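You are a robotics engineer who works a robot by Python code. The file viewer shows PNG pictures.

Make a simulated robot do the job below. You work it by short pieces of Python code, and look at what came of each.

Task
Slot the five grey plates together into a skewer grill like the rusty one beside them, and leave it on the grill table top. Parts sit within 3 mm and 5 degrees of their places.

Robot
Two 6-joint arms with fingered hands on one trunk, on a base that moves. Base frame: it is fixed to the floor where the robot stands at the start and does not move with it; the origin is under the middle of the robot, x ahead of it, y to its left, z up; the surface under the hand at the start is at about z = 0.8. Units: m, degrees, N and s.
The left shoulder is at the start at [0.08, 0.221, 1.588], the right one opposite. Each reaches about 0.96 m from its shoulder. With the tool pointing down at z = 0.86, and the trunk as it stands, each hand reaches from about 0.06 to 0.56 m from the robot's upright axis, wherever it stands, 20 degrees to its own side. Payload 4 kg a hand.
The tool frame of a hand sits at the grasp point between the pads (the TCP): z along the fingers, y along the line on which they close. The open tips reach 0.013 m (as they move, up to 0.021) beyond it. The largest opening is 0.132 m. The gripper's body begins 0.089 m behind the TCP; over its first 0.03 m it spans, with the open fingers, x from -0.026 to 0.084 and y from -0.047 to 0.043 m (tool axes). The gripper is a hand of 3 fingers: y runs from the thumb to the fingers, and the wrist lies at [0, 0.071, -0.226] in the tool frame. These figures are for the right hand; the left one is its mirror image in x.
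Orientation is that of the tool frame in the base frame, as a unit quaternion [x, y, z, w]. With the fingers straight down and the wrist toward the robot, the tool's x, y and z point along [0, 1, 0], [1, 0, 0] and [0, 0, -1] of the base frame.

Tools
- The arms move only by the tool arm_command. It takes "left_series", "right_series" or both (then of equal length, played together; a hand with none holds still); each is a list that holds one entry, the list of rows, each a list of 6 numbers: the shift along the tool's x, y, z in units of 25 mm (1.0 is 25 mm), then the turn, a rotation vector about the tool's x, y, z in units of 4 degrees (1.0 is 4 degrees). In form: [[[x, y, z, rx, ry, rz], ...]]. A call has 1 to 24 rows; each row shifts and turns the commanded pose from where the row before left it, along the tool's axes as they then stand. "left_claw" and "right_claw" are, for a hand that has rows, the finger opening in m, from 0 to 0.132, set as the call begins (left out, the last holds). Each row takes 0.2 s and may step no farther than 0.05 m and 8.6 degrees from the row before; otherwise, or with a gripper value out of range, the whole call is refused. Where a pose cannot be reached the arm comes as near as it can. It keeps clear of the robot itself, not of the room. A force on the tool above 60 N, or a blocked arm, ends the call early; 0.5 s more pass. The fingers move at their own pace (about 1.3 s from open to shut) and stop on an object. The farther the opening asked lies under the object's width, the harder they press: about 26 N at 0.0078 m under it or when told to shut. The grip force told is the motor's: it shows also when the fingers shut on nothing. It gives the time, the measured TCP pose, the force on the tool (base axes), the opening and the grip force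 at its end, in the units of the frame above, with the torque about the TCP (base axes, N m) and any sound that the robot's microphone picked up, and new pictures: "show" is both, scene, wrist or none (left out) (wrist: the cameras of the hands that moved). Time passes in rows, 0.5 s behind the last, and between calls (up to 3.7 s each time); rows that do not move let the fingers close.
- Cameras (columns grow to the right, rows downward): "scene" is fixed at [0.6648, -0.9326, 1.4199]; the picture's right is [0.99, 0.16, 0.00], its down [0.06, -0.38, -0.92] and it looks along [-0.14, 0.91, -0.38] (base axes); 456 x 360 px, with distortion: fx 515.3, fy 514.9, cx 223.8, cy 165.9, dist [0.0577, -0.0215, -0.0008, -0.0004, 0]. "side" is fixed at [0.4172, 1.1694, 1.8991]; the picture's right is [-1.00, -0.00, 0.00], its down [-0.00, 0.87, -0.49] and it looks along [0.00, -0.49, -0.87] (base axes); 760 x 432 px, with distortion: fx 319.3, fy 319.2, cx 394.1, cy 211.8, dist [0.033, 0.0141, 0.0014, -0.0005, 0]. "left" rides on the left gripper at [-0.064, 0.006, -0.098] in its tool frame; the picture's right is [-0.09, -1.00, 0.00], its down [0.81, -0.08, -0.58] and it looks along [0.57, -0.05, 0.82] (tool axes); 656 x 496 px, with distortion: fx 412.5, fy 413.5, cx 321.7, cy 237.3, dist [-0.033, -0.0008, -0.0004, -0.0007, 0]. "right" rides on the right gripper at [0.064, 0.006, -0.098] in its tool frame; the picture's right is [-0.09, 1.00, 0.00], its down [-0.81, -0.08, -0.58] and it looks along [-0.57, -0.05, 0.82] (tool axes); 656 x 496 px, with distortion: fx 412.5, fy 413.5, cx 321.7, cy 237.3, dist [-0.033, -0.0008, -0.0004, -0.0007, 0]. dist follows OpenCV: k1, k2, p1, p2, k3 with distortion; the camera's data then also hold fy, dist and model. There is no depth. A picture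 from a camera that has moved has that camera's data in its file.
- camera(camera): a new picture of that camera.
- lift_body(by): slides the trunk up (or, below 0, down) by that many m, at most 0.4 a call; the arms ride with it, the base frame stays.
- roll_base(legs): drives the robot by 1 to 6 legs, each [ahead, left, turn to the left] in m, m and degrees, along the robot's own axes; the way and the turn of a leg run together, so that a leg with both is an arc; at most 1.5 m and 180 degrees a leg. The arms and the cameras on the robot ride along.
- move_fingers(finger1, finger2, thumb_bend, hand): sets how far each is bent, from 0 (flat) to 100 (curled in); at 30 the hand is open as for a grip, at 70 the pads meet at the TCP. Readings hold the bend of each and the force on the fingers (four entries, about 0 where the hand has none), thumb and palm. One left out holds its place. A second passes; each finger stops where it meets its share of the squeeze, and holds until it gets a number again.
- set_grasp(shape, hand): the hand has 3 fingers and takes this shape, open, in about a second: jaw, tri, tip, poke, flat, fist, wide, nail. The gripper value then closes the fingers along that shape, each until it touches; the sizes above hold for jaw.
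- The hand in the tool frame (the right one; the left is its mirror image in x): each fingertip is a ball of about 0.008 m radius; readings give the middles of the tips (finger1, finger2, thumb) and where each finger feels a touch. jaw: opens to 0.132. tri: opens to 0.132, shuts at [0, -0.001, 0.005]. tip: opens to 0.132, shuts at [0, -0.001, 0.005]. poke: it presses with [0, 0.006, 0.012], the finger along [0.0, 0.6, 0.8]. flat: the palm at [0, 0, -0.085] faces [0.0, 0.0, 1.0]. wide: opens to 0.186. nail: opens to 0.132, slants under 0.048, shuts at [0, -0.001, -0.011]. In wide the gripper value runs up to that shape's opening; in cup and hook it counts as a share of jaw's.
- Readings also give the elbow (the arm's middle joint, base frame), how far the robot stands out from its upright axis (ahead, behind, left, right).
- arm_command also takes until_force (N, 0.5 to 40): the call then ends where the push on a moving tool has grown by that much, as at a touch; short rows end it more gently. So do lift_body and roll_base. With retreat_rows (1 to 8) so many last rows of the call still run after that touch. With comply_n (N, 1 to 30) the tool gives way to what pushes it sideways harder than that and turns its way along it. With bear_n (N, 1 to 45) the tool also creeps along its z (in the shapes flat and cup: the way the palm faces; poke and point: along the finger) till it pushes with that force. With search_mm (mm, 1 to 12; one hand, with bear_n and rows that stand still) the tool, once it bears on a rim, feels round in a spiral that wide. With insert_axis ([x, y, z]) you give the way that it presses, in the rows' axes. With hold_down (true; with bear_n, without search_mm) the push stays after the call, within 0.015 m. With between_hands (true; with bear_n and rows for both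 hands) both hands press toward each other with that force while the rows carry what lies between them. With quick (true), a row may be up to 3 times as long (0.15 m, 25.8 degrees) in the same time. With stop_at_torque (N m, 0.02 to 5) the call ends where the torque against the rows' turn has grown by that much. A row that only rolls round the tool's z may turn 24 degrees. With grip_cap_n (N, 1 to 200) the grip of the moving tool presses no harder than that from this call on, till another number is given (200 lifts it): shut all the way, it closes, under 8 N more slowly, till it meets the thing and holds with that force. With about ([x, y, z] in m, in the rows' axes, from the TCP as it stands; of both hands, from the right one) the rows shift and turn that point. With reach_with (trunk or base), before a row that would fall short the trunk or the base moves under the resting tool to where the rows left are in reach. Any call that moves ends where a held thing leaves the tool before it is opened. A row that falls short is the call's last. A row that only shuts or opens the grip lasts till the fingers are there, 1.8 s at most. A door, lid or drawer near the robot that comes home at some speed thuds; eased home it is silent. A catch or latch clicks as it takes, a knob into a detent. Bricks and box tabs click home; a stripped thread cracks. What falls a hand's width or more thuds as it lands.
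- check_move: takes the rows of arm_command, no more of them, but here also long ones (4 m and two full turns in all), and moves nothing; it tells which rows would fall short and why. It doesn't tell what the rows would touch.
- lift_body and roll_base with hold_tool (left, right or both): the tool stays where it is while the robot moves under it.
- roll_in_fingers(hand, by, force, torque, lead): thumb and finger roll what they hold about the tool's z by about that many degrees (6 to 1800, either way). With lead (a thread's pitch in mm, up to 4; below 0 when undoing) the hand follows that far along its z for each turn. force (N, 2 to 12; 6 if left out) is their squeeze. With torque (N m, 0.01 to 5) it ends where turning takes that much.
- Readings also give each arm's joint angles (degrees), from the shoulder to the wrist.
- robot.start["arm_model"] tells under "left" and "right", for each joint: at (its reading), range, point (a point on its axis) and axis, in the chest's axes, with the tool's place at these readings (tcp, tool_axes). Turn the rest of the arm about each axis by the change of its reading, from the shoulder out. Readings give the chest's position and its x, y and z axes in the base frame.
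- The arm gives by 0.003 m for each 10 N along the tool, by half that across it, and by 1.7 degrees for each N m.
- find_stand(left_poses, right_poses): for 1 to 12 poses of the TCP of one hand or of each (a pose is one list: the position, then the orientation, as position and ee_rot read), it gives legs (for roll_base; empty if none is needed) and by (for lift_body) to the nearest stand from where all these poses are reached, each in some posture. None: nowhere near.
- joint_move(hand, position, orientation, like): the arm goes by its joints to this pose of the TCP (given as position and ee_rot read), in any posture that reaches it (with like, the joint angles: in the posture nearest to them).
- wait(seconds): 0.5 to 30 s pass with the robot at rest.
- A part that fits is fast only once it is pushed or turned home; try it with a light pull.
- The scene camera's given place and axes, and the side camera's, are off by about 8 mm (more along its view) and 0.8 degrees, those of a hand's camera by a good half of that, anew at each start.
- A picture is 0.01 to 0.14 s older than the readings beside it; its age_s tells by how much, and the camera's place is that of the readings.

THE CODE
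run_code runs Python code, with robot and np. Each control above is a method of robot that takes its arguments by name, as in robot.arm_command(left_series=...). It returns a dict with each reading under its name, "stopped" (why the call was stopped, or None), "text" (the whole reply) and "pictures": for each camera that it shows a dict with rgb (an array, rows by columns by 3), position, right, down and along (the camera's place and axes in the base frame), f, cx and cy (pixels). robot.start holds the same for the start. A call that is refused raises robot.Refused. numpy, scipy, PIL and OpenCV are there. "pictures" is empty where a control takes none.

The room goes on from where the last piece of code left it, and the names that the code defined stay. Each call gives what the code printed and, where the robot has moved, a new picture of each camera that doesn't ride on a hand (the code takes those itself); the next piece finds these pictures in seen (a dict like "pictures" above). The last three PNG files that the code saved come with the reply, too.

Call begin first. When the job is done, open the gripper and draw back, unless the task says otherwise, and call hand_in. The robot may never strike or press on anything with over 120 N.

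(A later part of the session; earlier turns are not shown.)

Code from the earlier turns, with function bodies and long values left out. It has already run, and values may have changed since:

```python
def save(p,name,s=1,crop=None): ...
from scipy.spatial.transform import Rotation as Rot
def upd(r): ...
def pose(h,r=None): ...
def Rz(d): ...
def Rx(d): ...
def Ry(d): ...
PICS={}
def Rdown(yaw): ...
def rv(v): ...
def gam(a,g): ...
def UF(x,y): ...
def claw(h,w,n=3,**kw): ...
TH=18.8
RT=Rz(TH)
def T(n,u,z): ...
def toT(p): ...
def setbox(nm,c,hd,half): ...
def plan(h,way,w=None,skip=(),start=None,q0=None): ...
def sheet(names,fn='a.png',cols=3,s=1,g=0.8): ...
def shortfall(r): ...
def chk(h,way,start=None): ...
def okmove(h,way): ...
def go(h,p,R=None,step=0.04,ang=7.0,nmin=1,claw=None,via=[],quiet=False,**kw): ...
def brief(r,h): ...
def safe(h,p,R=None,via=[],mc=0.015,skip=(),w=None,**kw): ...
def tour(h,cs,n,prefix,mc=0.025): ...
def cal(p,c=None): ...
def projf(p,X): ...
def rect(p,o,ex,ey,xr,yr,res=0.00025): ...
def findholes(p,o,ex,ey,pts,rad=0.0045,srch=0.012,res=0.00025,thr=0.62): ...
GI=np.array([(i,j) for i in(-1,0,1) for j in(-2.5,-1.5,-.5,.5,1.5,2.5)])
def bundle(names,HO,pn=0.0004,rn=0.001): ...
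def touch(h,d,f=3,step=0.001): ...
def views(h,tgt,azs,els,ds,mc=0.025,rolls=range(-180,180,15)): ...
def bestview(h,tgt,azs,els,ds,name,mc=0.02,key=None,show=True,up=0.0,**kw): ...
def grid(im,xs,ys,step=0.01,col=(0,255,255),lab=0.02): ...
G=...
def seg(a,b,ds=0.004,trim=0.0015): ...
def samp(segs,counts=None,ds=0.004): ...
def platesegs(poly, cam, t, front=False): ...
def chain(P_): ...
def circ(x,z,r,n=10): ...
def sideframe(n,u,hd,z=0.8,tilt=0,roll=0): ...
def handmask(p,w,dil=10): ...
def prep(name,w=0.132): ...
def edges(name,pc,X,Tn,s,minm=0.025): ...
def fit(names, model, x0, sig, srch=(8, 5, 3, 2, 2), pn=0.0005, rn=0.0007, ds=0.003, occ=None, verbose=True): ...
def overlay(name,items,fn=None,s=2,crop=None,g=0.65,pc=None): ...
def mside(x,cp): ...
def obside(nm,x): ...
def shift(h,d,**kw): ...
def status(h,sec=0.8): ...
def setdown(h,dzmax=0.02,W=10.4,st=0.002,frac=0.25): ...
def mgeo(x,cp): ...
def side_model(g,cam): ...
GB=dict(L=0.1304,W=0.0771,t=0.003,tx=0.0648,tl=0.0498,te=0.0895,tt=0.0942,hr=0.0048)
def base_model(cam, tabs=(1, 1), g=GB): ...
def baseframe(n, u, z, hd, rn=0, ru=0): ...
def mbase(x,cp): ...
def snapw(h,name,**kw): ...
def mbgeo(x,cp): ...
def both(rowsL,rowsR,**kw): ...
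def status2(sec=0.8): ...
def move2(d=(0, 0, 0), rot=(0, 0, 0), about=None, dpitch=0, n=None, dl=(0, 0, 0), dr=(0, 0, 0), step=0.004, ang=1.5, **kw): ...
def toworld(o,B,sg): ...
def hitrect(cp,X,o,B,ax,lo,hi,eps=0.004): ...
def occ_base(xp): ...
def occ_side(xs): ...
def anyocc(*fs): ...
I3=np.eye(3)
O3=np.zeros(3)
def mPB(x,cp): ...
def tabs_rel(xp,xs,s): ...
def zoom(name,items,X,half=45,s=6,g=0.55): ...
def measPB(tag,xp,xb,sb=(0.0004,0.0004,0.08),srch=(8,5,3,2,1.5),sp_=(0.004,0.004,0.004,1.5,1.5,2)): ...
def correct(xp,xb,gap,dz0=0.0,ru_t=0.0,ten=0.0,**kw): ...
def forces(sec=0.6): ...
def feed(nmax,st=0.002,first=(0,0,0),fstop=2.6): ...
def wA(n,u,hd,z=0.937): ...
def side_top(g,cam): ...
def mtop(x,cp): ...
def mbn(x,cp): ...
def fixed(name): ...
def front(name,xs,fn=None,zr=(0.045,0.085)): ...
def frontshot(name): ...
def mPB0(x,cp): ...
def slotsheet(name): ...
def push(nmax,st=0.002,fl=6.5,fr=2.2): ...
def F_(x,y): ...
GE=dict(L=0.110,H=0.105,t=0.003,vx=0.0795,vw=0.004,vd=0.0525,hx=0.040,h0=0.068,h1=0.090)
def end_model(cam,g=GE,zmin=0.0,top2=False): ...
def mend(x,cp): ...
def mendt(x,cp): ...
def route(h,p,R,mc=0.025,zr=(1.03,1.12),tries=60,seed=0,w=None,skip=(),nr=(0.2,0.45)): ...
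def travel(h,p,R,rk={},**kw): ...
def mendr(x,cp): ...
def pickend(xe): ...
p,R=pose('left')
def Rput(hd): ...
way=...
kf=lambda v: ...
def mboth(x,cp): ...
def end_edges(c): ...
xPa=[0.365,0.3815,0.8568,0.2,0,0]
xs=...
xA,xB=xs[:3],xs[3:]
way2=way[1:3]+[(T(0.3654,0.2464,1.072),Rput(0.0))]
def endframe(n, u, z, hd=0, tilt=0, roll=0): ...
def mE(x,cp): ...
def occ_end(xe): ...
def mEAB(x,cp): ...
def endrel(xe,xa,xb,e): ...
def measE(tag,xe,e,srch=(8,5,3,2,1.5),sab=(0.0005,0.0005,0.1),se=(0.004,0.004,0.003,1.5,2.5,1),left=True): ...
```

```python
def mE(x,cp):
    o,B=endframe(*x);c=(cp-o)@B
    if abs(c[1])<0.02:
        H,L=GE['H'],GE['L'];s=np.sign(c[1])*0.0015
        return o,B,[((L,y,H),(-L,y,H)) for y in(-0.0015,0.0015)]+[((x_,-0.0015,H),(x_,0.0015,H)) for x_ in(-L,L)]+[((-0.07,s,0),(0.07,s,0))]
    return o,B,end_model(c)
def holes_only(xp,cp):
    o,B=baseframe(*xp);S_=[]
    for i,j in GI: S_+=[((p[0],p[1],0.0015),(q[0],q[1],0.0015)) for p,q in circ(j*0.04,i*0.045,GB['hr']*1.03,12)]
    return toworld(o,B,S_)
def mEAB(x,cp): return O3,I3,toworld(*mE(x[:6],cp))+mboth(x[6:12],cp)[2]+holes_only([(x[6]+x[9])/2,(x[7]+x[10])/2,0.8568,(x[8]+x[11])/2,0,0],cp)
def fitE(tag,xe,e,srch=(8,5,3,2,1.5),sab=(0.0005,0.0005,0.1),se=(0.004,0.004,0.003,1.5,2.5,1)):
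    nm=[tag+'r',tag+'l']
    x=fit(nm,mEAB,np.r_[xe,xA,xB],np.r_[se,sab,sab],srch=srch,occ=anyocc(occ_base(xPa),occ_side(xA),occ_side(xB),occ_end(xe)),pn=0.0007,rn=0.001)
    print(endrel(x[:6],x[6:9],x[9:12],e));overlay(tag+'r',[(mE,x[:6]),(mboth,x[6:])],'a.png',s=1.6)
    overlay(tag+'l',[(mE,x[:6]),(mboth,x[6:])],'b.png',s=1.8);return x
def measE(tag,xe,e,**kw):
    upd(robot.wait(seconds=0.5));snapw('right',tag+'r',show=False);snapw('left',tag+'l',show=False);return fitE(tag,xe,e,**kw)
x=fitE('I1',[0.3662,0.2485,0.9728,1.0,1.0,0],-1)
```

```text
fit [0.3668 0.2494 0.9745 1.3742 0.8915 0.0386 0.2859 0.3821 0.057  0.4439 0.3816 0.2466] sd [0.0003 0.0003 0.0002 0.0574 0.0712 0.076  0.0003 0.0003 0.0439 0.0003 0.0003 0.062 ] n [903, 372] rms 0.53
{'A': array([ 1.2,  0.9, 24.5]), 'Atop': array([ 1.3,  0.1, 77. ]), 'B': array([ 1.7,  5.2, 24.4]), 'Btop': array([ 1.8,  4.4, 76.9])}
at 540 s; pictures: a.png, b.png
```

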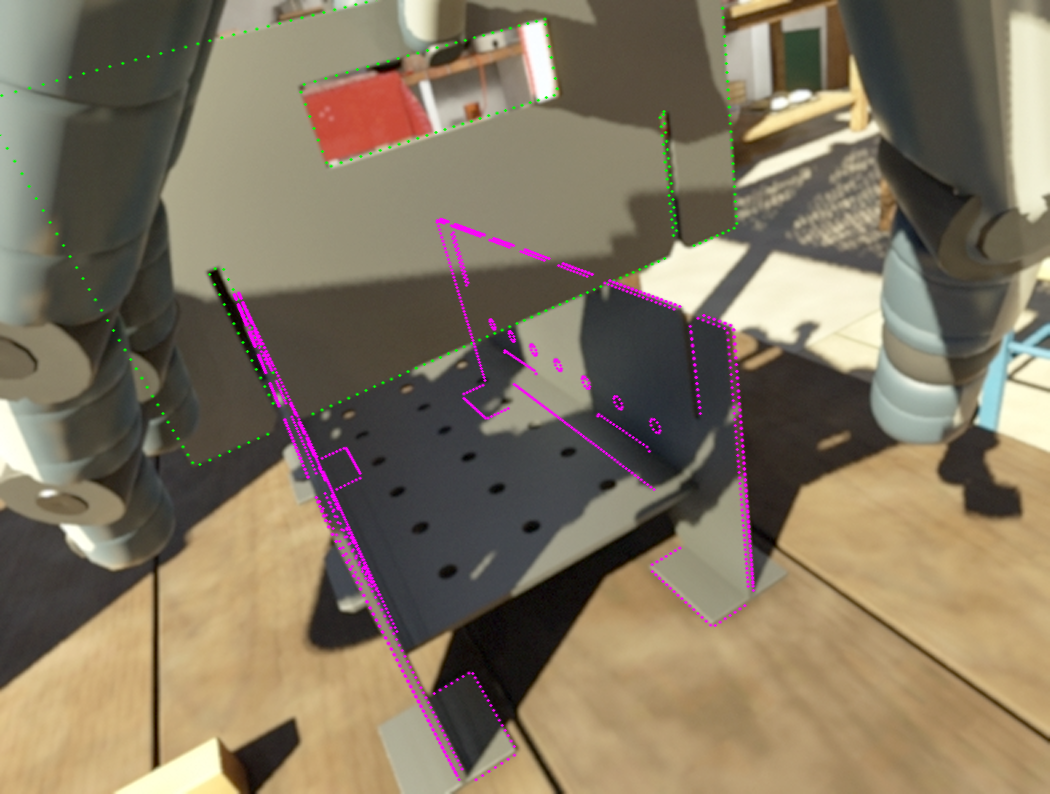

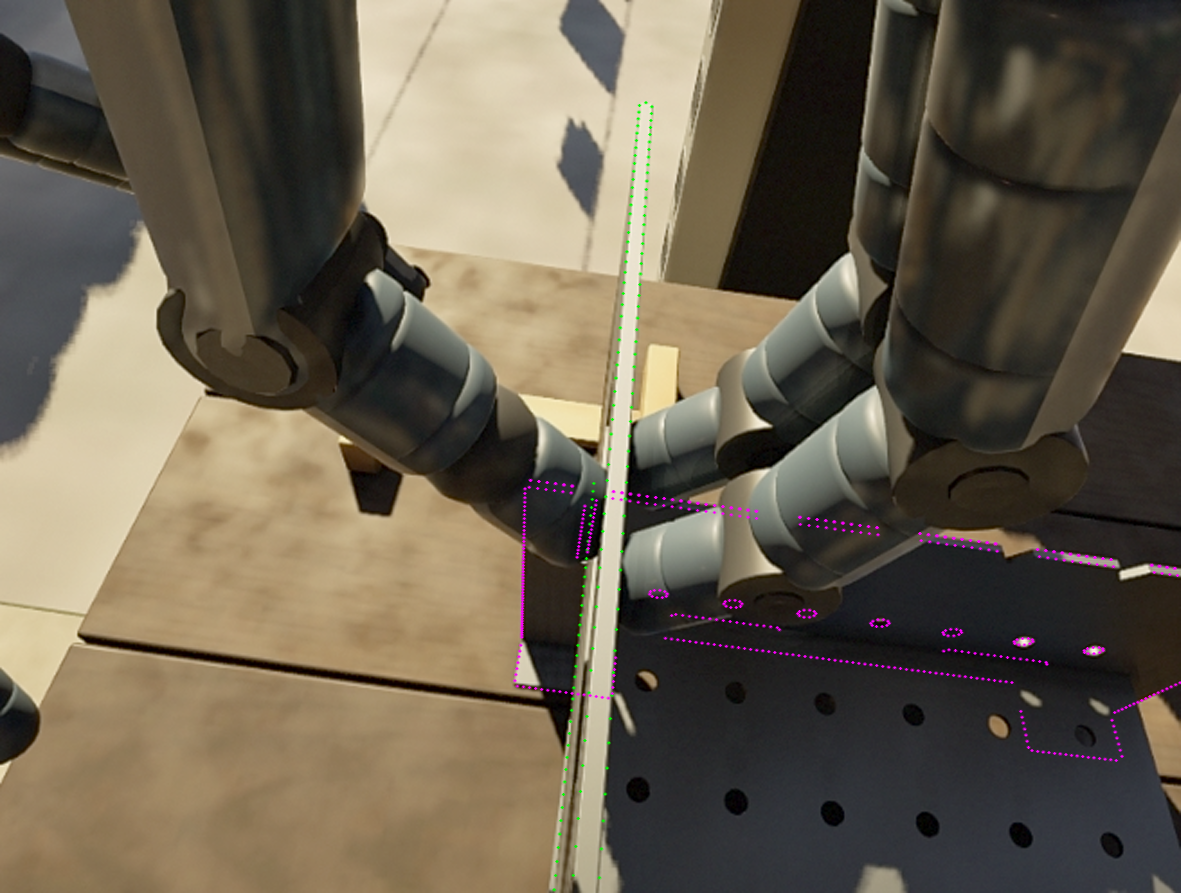

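```python
def adjE(x,e,gap,tiltgain=1.6,**kw):
    xe=x[:6];t=endrel(xe,x[6:9],x[9:12],e);dh=-np.degrees((t['B'][1]-t['A'][1])/159);dr=np.degrees((t['B'][2]-t['A'][2])/159);dt=-xe[4]
    d=-(t['A']+t['B'])/2000;d[2]+=gap;dh_=d.copy();dh_[1]-=np.radians(dt)*0.1 if tiltgain else 0;dh_[0]+=np.radians(dr)*0.1
    p,R=pose('left');print('move',(dh_*1000).round(1),round(dh,2),round(dt,2),round(dr,2))
    go('left',p+RT@dh_,rv(RT@np.radians([dt*tiltgain,dr,dh]))@R,step=0.003,ang=0.5,quiet=True,**kw)
    return xe+np.r_[d,dh,dt if tiltgain else 0,dr]
xe=adjE(x,-1,0.004);x=measE('I2',xe,-1,srch=(5,3,2,1.5))
```

```text
move [ -1.5  -1.5 -20.4] -1.55 -0.89 -0.04
fit [ 0.3645  0.2461  0.953   0.0142 -0.4133  0.4562  0.2858  0.3819  0.1701  0.4439  0.3818  0.2444] sd [0.0003 0.0003 0.0002 0.0573 0.069  0.0835 0.0003 0.0003 0.0519 0.0003 0.0003 0.0684] n [744, 334] rms 0.52
{'A': array([-1.2, -0.3,  3.7]), 'Atop': array([-0.7,  0.1, 56.2]), 'B': array([-0.4, -0.2,  2.4]), 'Btop': array([-0. ,  0.2, 54.9])}
at 542 s; pictures: scene, side, a.png, b.png
```

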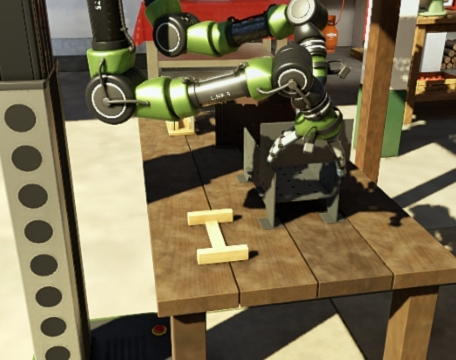

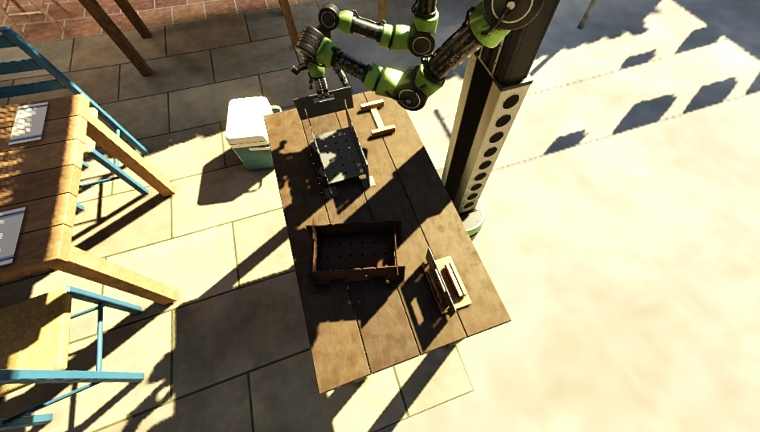

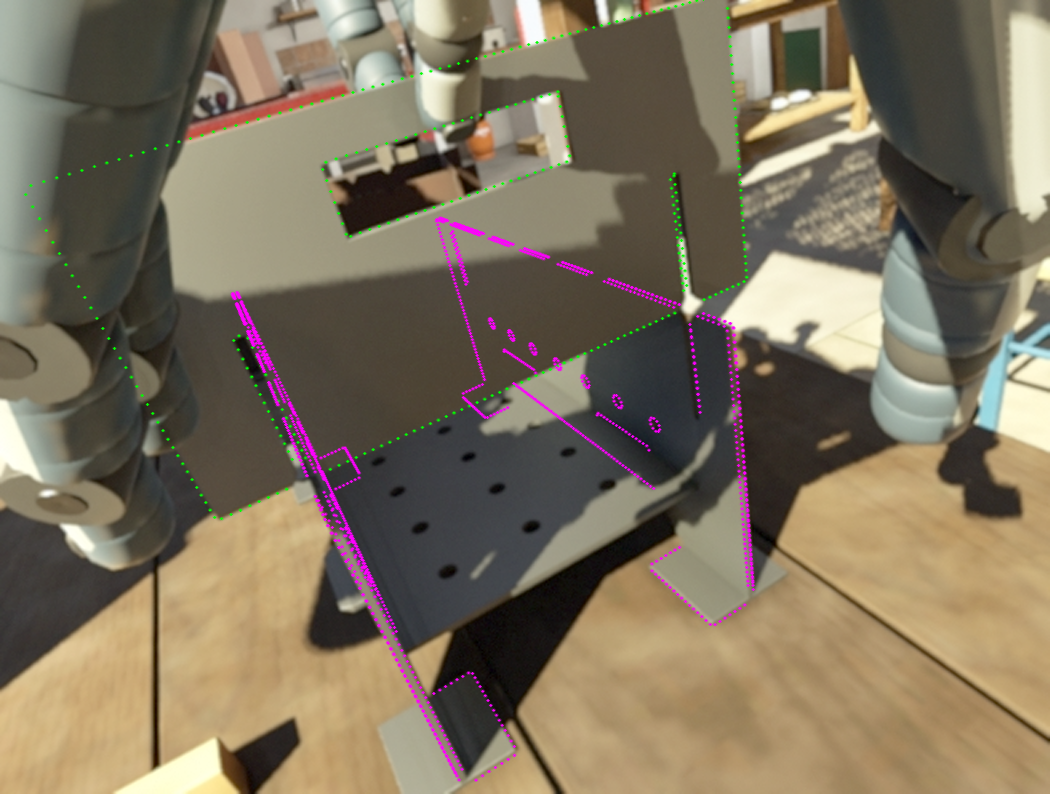

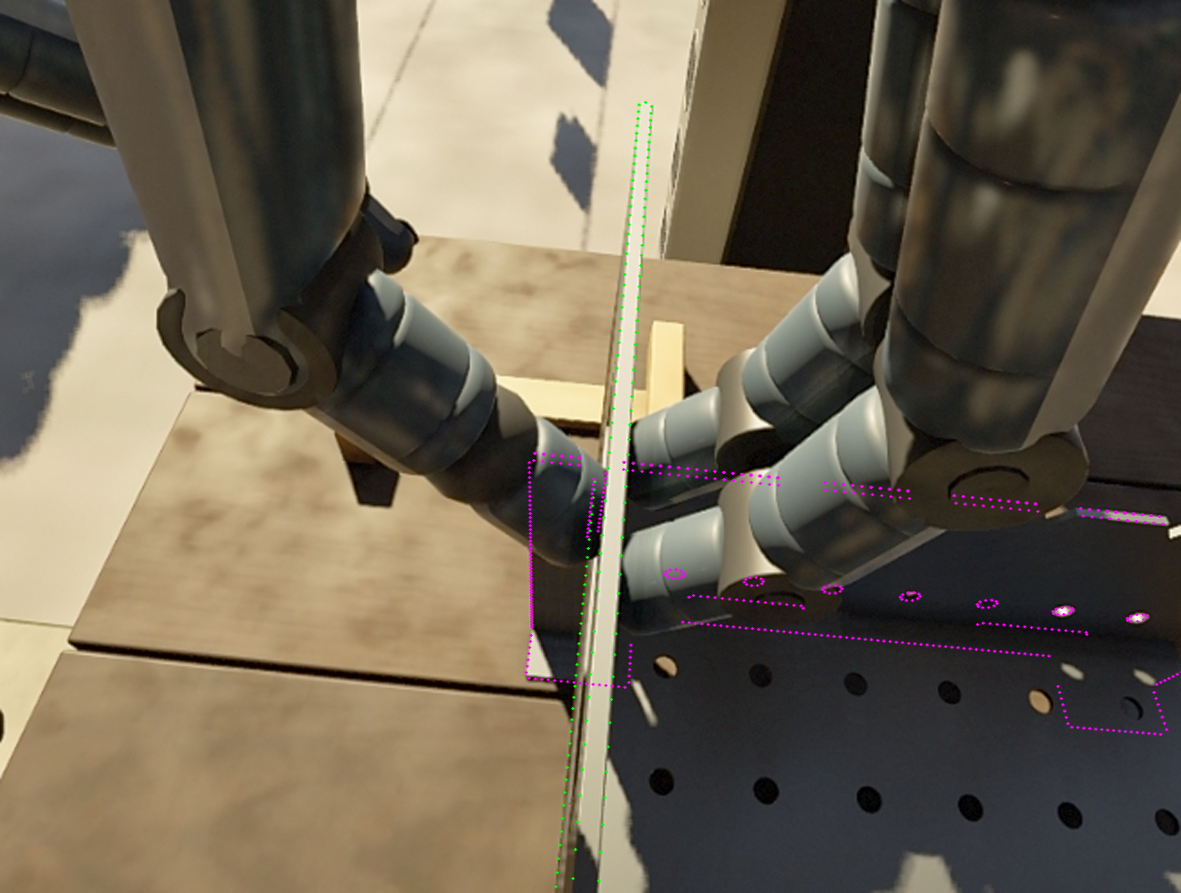

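```python
def sink(total,st,W=4.8,fstop=4.0,first=(0,0,0)):
    z=0;c=np.array(first,float);tot=np.zeros(3)
    while z<total-1e-6:
        s=min(st,total-z);d=c+[0,0,-s];r=shift('left',d,step=0.002,until_force=9);z+=s;tot+=d
        stopped=r['stopped'];r=upd(robot.wait(seconds=0.5));F=np.array(r['left_mean force'])@RT;F[2]+=W
        print(round(z*1000),toT(r['left_position']),F.round(1),(np.array(r['left_ft_torque'])@RT).round(2))
        c=np.clip(np.array([F[0],F[1],0])/5000,-0.0007,0.0007)*(np.abs(F)>0.7)
        if F[2]>fstop or stopped: break
    return tot
tot=sink(0.046,0.004,first=(0.0004,0.0003,0))
x=measE('I3',x[:6]+np.r_[tot,0,0,0],-1,srch=(6,4,2,1.5))
```

```text
4 [0.3664 0.248  1.0498] [0.3 0.2 0. ] [-0.01  0.03  0.  ]
8 [0.3668 0.2449 1.0457] [-0.1 -0.3 -0.3] [0.01 0.03 0.01]
12 [0.3664 0.2451 1.0414] [ 0.5  0.1 -0.2] [ 0.03 -0.02 -0.04]
16 [0.3662 0.2462 1.038 ] [-0.1  0.   0. ] [ 0.02 -0.01  0.02]
20 [0.3664 0.246  1.0327] [0.4 0.2 0.1] [ 0.01 -0.03 -0.02]
24 [0.3666 0.2458 1.0291] [-0.3  0.7 -0.5] [-0.01  0.    0.01]
28 [0.3668 0.2452 1.0251] [-0.3 -0.  -0.2] [-0.01 -0.01 -0.03]
32 [0.3661 0.2452 1.022 ] [0.2 0.2 0.1] [ 0.01 -0.01  0.02]
36 [0.3677 0.2444 1.0184] [-0.1  0.5 -0.2] [-0.01 -0.02  0.03]
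40 [0.3668 0.2467 1.0127] [ 0.1  0.1 -0. ] [ 0.04 -0.03  0.02]
44 [0.367  0.2456 1.0107] [-0.   0.3  0.3] [0.01 0.04 0.  ]
46 [0.3667 0.2451 1.0073] [-0.2  0.2  0.1] [ 0.03 -0.02  0.02]
fit [ 0.3666  0.2475  0.9065  0.2437  0.1835 -0.0807  0.2855  0.3818  0.2966  0.4438  0.3817  0.195 ] sd [0.0003 0.0003 0.0002 0.0612 0.072  0.0854 0.0003 0.0003 0.0471 0.0003 0.0003 0.0736] n [609, 217] rms 0.48
{'A': array([  0.8,   0.9, -43.6]), 'Atop': array([0.7, 0.7, 8.9]), 'B': array([  1.8,   1.7, -43.4]), 'Btop': array([1.7, 1.5, 9.1])}
at 559 s; pictures: scene, side, a.png, b.png
```

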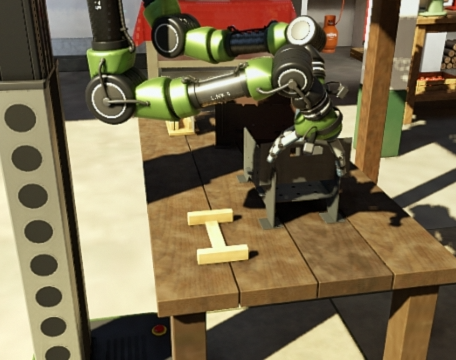

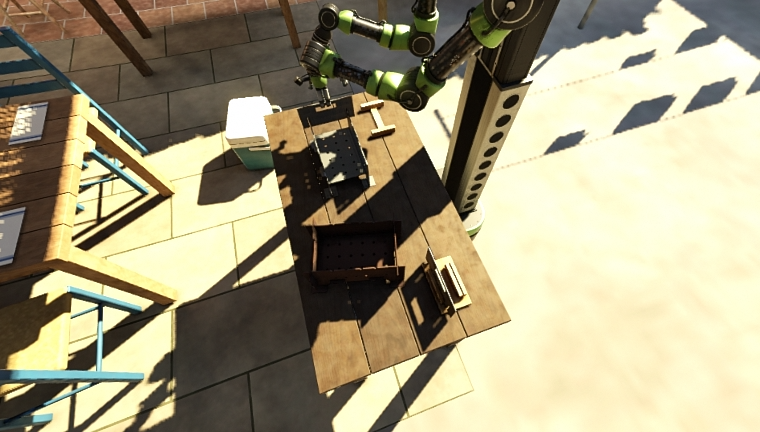

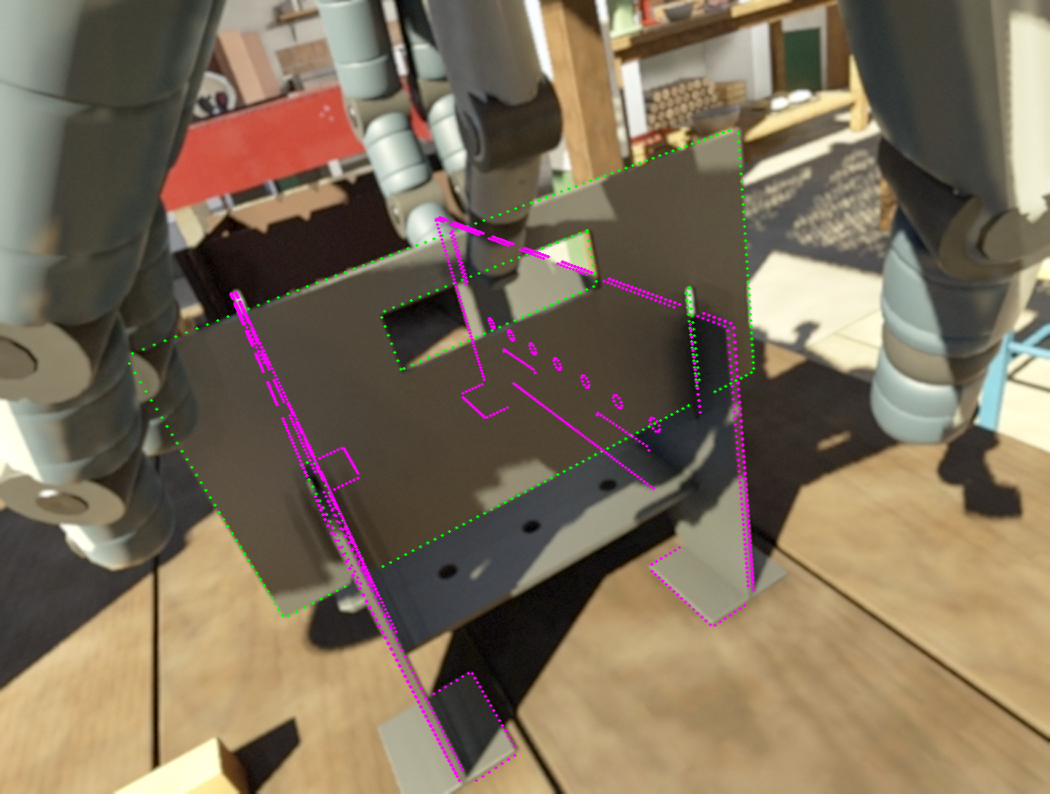

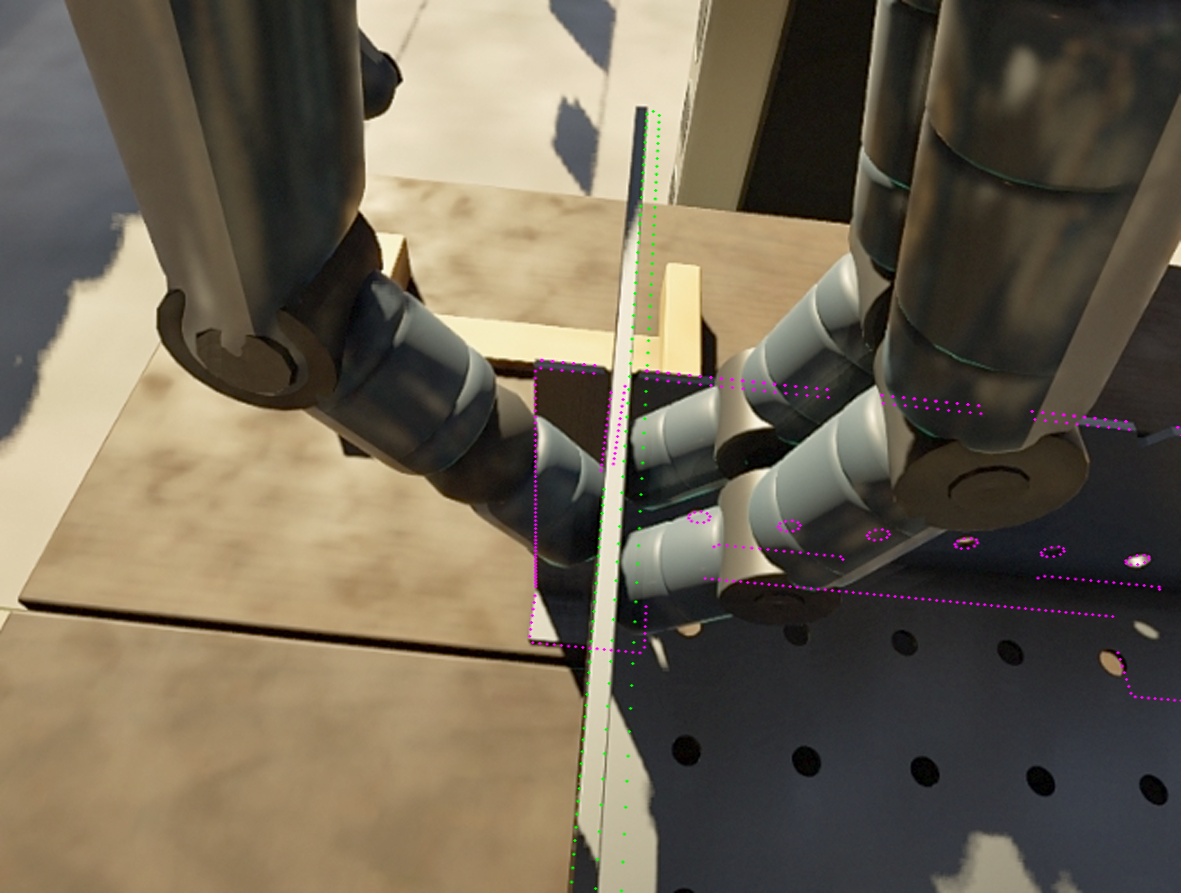

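```python
tot=sink(0.022,0.002,first=(-0.001,0.0007,0),fstop=4.5)
snapw('right','I4r');snapw('left','I4l');
```

```text
2 [0.3664 0.2456 1.0052] [-0.4  0.5 -0. ] [-0.02 -0.05  0.04]
4 [0.365  0.2463 1.0033] [-0.1  0.  -0. ] [-0.04  0.    0.03]
6 [0.3664 0.2467 1.0014] [-0.2  0.4  0.1] [0.03 0.02 0.  ]
8 [0.3666 0.2464 0.9998] [-0.1 -0.1  0.2] [-0.02  0.04  0.04]
10 [0.3648 0.2467 0.9982] [0.1 0.2 0.1] [0.   0.03 0.01]
12 [0.3651 0.2471 0.9961] [-0.3  0.   0.1] [-0.02  0.02 -0.02]
14 [0.365  0.2457 0.995 ] [-0.9  0.1  3.4] [-0.02  0.02  0.02]
16 [0.3665 0.2463 0.9947] [ 0.8 -0.1  7.7] [-0.01 -0.01 -0.02]
at 569 s; pictures: scene, side, I4r.png, I4l.png
```

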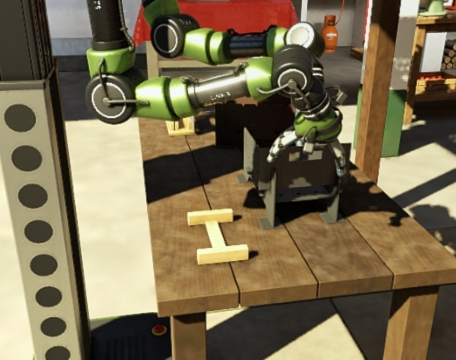

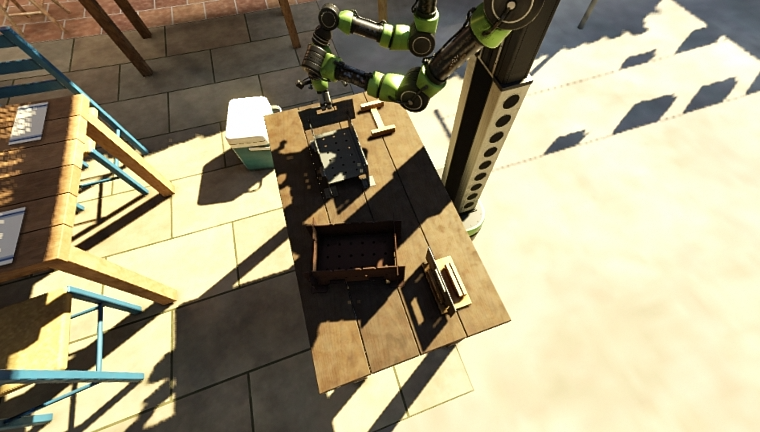

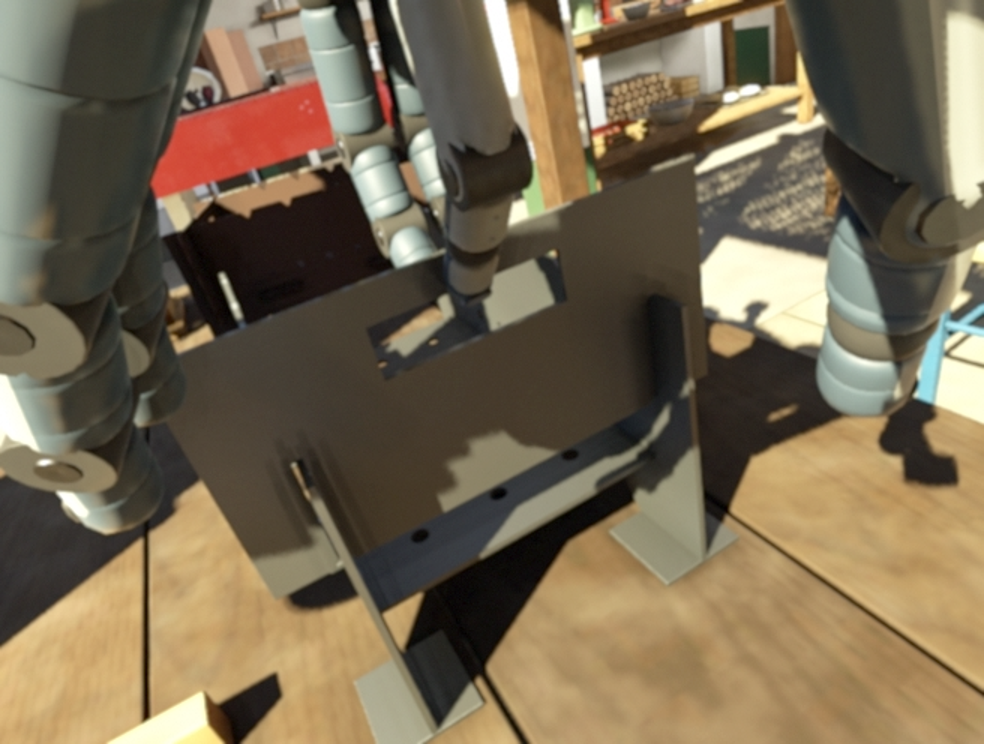

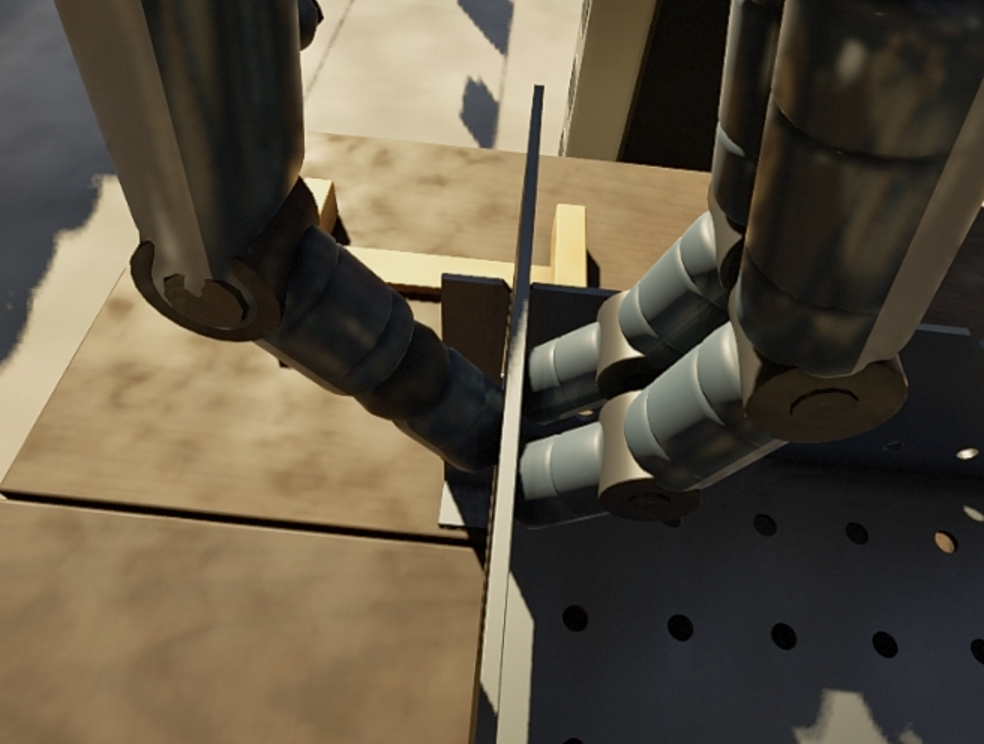

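```python
tot=sink(0.012,0.001,fstop=15)
snapw('right','I5r',show=False);x=fit(['I5r'],mEAB,np.r_[0.3655,0.2464,toT(pose('left')[0])[2]-0.101,0,0,0,xA,xB],np.r_[0.002,0.0004,0.003,0.2,0.3,1,[0.001,0.0005,0.3]*2],srch=(6,4,2,1.5),occ=anyocc(occ_base(xPa),occ_side(xA),occ_side(xB),occ_end([0.3655,0.2464,0.893,0,0,0])));print(endrel(x[:6],x[6:9],x[9:12],-1))
o,B=endframe(*x[:6]);sheet([zoom('I5r',[],o+B@[s*0.0795,0,z],50,6) for z in(0.05,0.0) for s in(-1,1)],'a.png',2,g=1)
```

```text
1 [0.3693 0.2466 0.9924] [ 3.7 -0.2  5.1] [0.02 0.06 0.  ]
2 [0.3696 0.2467 0.9918] [4.5 0.1 6.7] [-0.01  0.01 -0.02]
3 [0.3683 0.2443 0.9923] [3.9 0.2 6.2] [-0.02  0.03  0.  ]
4 [0.3694 0.245  0.9903] [4.  1.1 7.4] [0.06 0.01 0.01]
5 [0.3699 0.2458 0.9896] [3.6 0.9 7.2] [0.   0.07 0.05]
6 [0.3701 0.2456 0.9894] [3.9 0.7 7.3] [-0.01  0.08  0.01]
7 [0.3686 0.2461 0.9844] [-1.5  0.1  0. ] [0.03 0.05 0.  ]
8 [0.3696 0.2454 0.9858] [-2.1 -0.4  0.8] [0.01 0.06 0.  ]
9 [0.3691 0.2476 0.983 ] [-1.3  0.3  0.7] [-0.02  0.02 -0.04]
10 [0.368  0.2471 0.9832] [-1.4  0.1  1.8] [-0.01  0.03  0.02]
11 [0.3675 0.2466 0.9807] [-1.1  0.2  1.1] [0.01 0.03 0.01]
12 [0.3675 0.246  0.9802] [-1.2 -0.3  1.6] [0.01 0.03 0.01]
fit [ 0.3636  0.247   0.8793 -0.0756 -0.0096  2.1052  0.2848  0.3821  0.8454  0.4446  0.3811 -0.4116] sd [0.0004 0.0003 0.0003 0.1079 0.1407 0.107  0.0004 0.0003 0.0473 0.0005 0.0003 0.0787] n [666] rms 0.54
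{'A': array([ -2.7,   0.5, -67.8]), 'Atop': array([ -0.7,   0.5, -15.3]), 'B': array([ -0.5,   1.2, -73.6]), 'Btop': array([  1.4,   1.2, -21.2])}
at 581 s; pictures: scene, side, a.png
```

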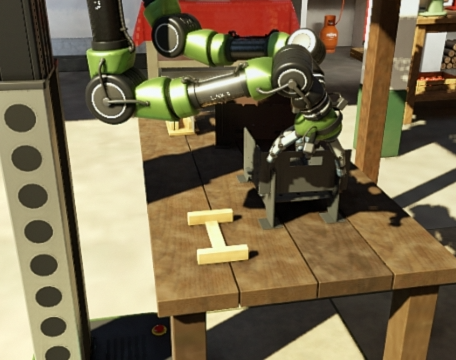

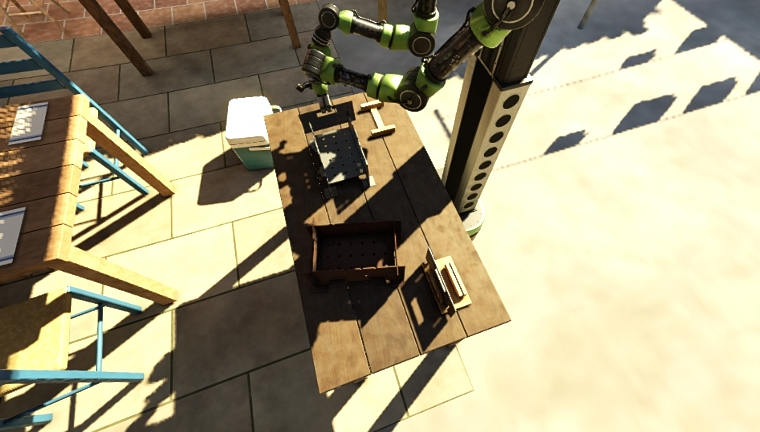

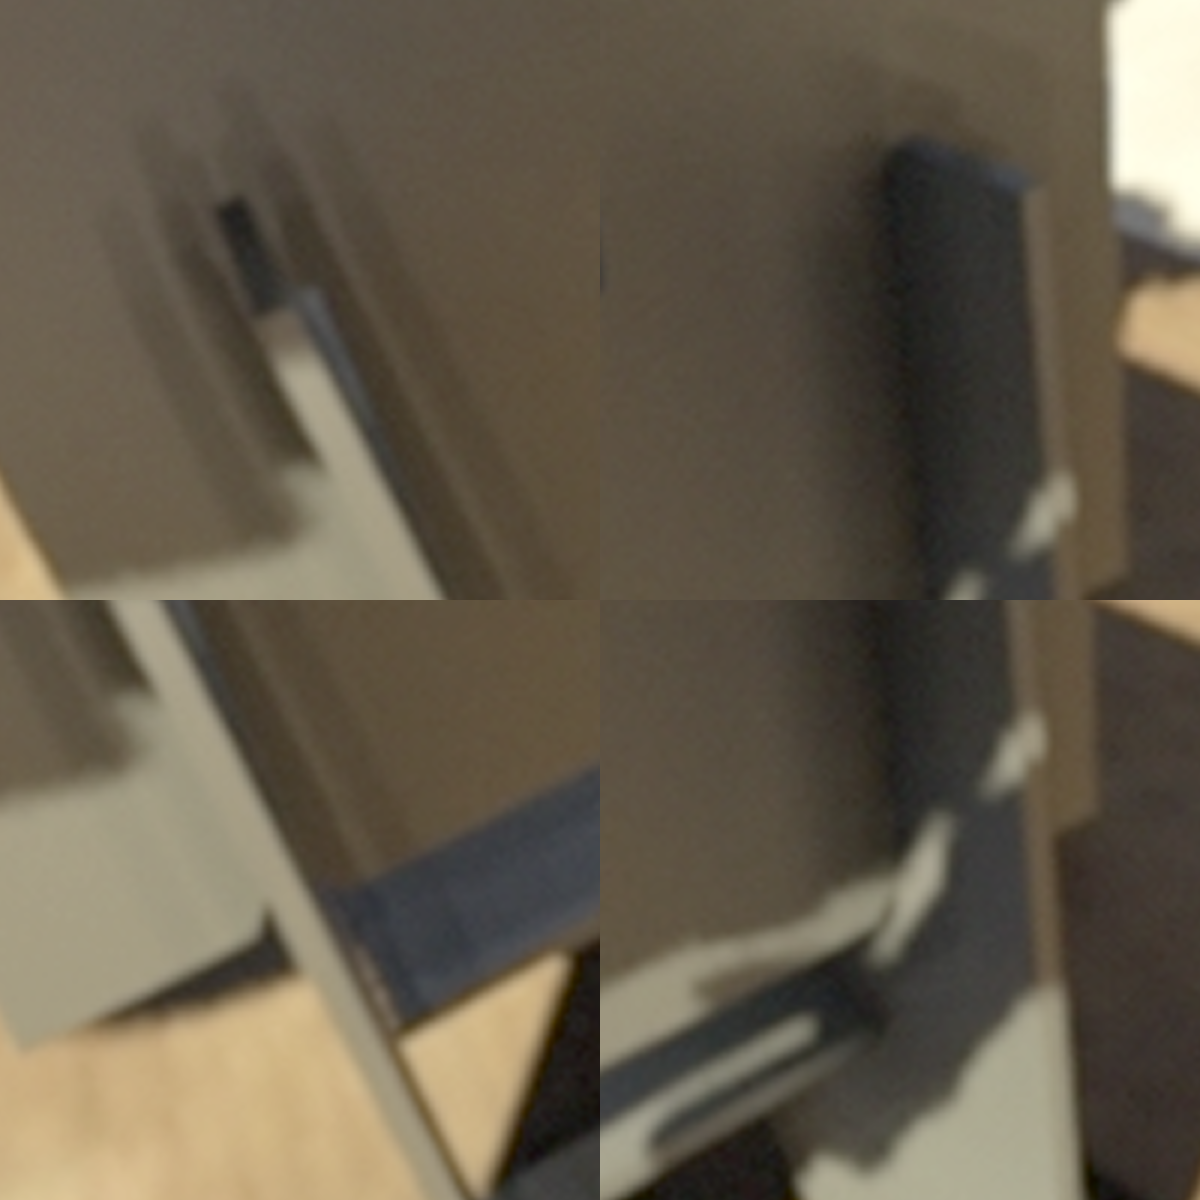

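```python
p,R=pose('left');go('left',p+RT@[-0.0015,0,0],rv(RT@np.radians([0,-2.0,0]))@R,step=0.001,ang=0.4,until_force=6);status('left')
tot=sink(0.02,0.0025,fstop=8)
snapw('right','I6r',show=False);x=fit(['I6r'],mEAB,np.r_[0.3655,0.2464,toT(pose('left')[0])[2]-0.101,0,0,0,xA,xB],np.r_[0.002,0.0004,0.003,0.2,0.3,1,[0.001,0.0005,0.3]*2],srch=(6,4,2,1.5),occ=anyocc(occ_base(xPa),occ_side(xA),occ_side(xB),occ_end([0.3655,0.2464,0.86,0,0,0])));print(endrel(x[:6],x[6:9],x[9:12],-1))
overlay('I6r',[(mE,x[:6]),(mboth,x[6:])],'a.png',s=1.8);
```

```text
left T [0.367  0.2471 0.9792] z [ 0.034  0.079 -0.996] y [0.015 0.997 0.08 ] F [-0.1  0.3 -5. ] M [ 0.03  0.05 -0.01] w 0.0 g 26.1 q [-39, 26, 71, 27, -73, 125] 
   left_touch [[-0.0113, 0.0017, 0.0044], [0.0105, 0.001, 0.0039], [0.0009, -0.0015, 0.0036]]
   err [ 0.6  1.4 -1. ] [-0.12 -0.01  0.14]
left T [0.3667 0.2472 0.9791] z [ 0.034  0.079 -0.996] y [0.015 0.997 0.08 ] meanF [-0.47 -0.13 -5.01] M [-0.02  0.06 -0.02] w 0.0 g 26.4 ff [11.9, 12.5, 0.0, 0.0, 24.3, 0.0] touch [[-0.0117, 0.0025, 0.0044], [0.0111, 0.0012, 0.0042], [-0.0003, -0.002, 0.0034]] []
2 [0.3666 0.2464 0.9773] [-1.4 -0.1  0.4] [-0.01  0.12  0.  ]
5 [0.3678 0.2453 0.9747] [-1.4  0.3 -0.1] [ 0.01  0.07 -0.01]
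8 [0.3666 0.2465 0.9716] [-0.6  0.  -0.1] [-0.02  0.03 -0.04]
10 [0.3657 0.2466 0.9701] [-0.8 -0.   0.5] [ 0.03  0.06 -0.01]
12 [0.3655 0.2453 0.9676] [-0.4  0.5  0.4] [0.01 0.02 0.02]
15 [0.366  0.2461 0.9663] [-1.2 -0.   0.3] [-0.    0.05 -0.01]
18 [0.3673 0.2457 0.9629] [-1.3 -0.   0.3] [ 0.02  0.06 -0.02]
20 [0.3645 0.2456 0.9583] [-0.8  0.9 -0.1] [-0.02  0.05 -0.01]
fit [ 0.3646  0.2468  0.8586 -0.1044 -0.3648 -0.0375  0.2847  0.3819  0.9904  0.4438  0.3816  0.06  ] sd [0.0004 0.0003 0.0003 0.1217 0.143  0.1114 0.0004 0.0003 0.0455 0.0005 0.0003 0.0606] n [773] rms 0.54
{'A': array([ -1.9,   0.4, -91.5]), 'Atop': array([ -1.9,   0.8, -39. ]), 'B': array([  0.2,   0.5, -91.4]), 'Btop': array([  0.1,   0.8, -38.9])}
at 595 s; pictures: scene, side, a.png
```

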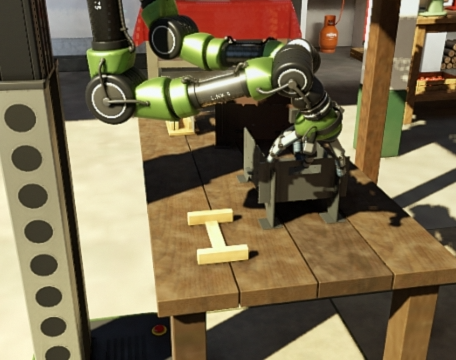

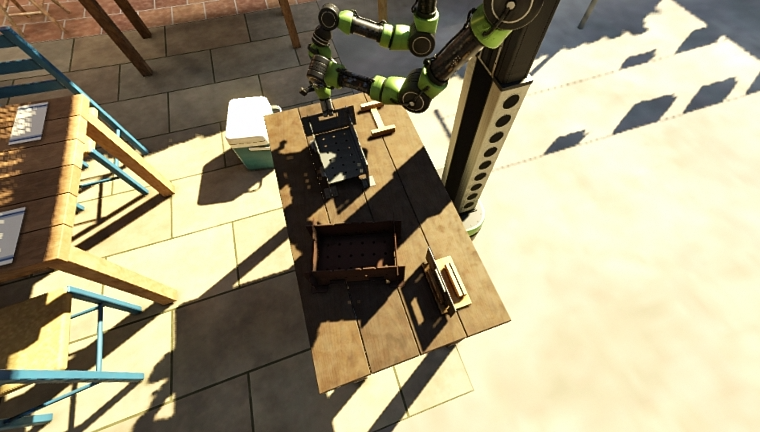

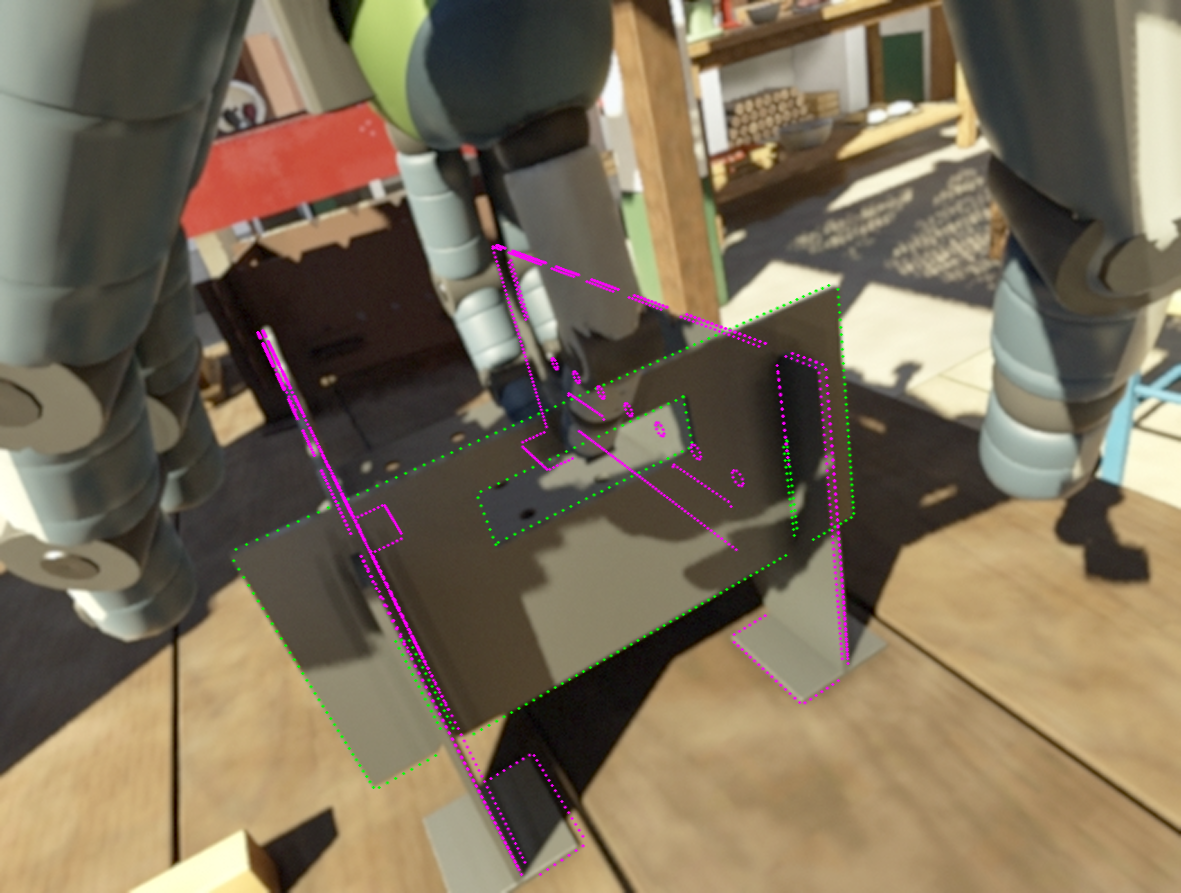

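```python
tot=sink(0.022,0.002,fstop=13)
snapw('right','I7r',show=False);x=fit(['I7r'],mEAB,np.r_[0.365,0.2464,toT(pose('left')[0])[2]-0.101,0,0,0,xA,xB],np.r_[0.002,0.0004,0.003,0.2,0.3,1,[0.001,0.0005,0.1]*2],srch=(4,2,1.5),occ=anyocc(occ_base(xPa),occ_side(xA),occ_side(xB),occ_end([0.3655,0.2464,0.845,0,0,0])));print(endrel(x[:6],x[6:9],x[9:12],-1))
save(gam(PICS['I7r']['rgb'],0.6),'a.png',2.6,(90,120,520,470))
```

```text
2 [0.3668 0.2463 0.9581] [-1.1  0.1  0.6] [ 0.05  0.05 -0.01]
4 [0.3651 0.2453 0.9554] [-0.9  1.9  1.2] [0.01 0.05 0.  ]
6 [0.3654 0.2468 0.9539] [-0.3 -0.1 -0.1] [0.03 0.03 0.  ]
8 [0.3658 0.2474 0.9509] [-0.3  0.7  0.3] [ 0.04 -0.01  0.02]
10 [0.3649 0.2453 0.9521] [-0.3  0.5 -0.2] [-0.03 -0.01  0.03]
12 [0.3656 0.247  0.9475] [ 0.  -0.4  0.1] [-0.   -0.01  0.02]
14 [0.3643 0.2469 0.9453] [ 0.6 -0.8  1.6] [-0.01 -0.02  0.01]
16 [0.3644 0.2464 0.945 ] [-0.6  1.5  6.3] [-0.03  0.02  0.01]
18 [0.3644 0.2464 0.9448] [-0.4  1.1  9. ] [0.02 0.02 0.01]
20 [0.3655 0.2461 0.9439] [-1.6  1.6 13. ] [0.03 0.01 0.01]
fit [ 0.364   0.2466  0.8445 -0.3278 -0.1911  0.1504  0.2858  0.3822  0.6337  0.4433  0.3815  0.3109] sd [0.0004 0.0003 0.0003 0.1202 0.1416 0.1112 0.0004 0.0003 0.0416 0.0005 0.0003 0.0477] n [892] rms 0.55
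{'A': array([  -2.7,    0.4, -105.3]), 'Atop': array([ -2.6,   0.6, -52.8]), 'B': array([  -0.5,    0.2, -105.7]), 'Btop': array([ -0.4,   0.4, -53.2])}
at 607 s; pictures: scene, side, a.png
```

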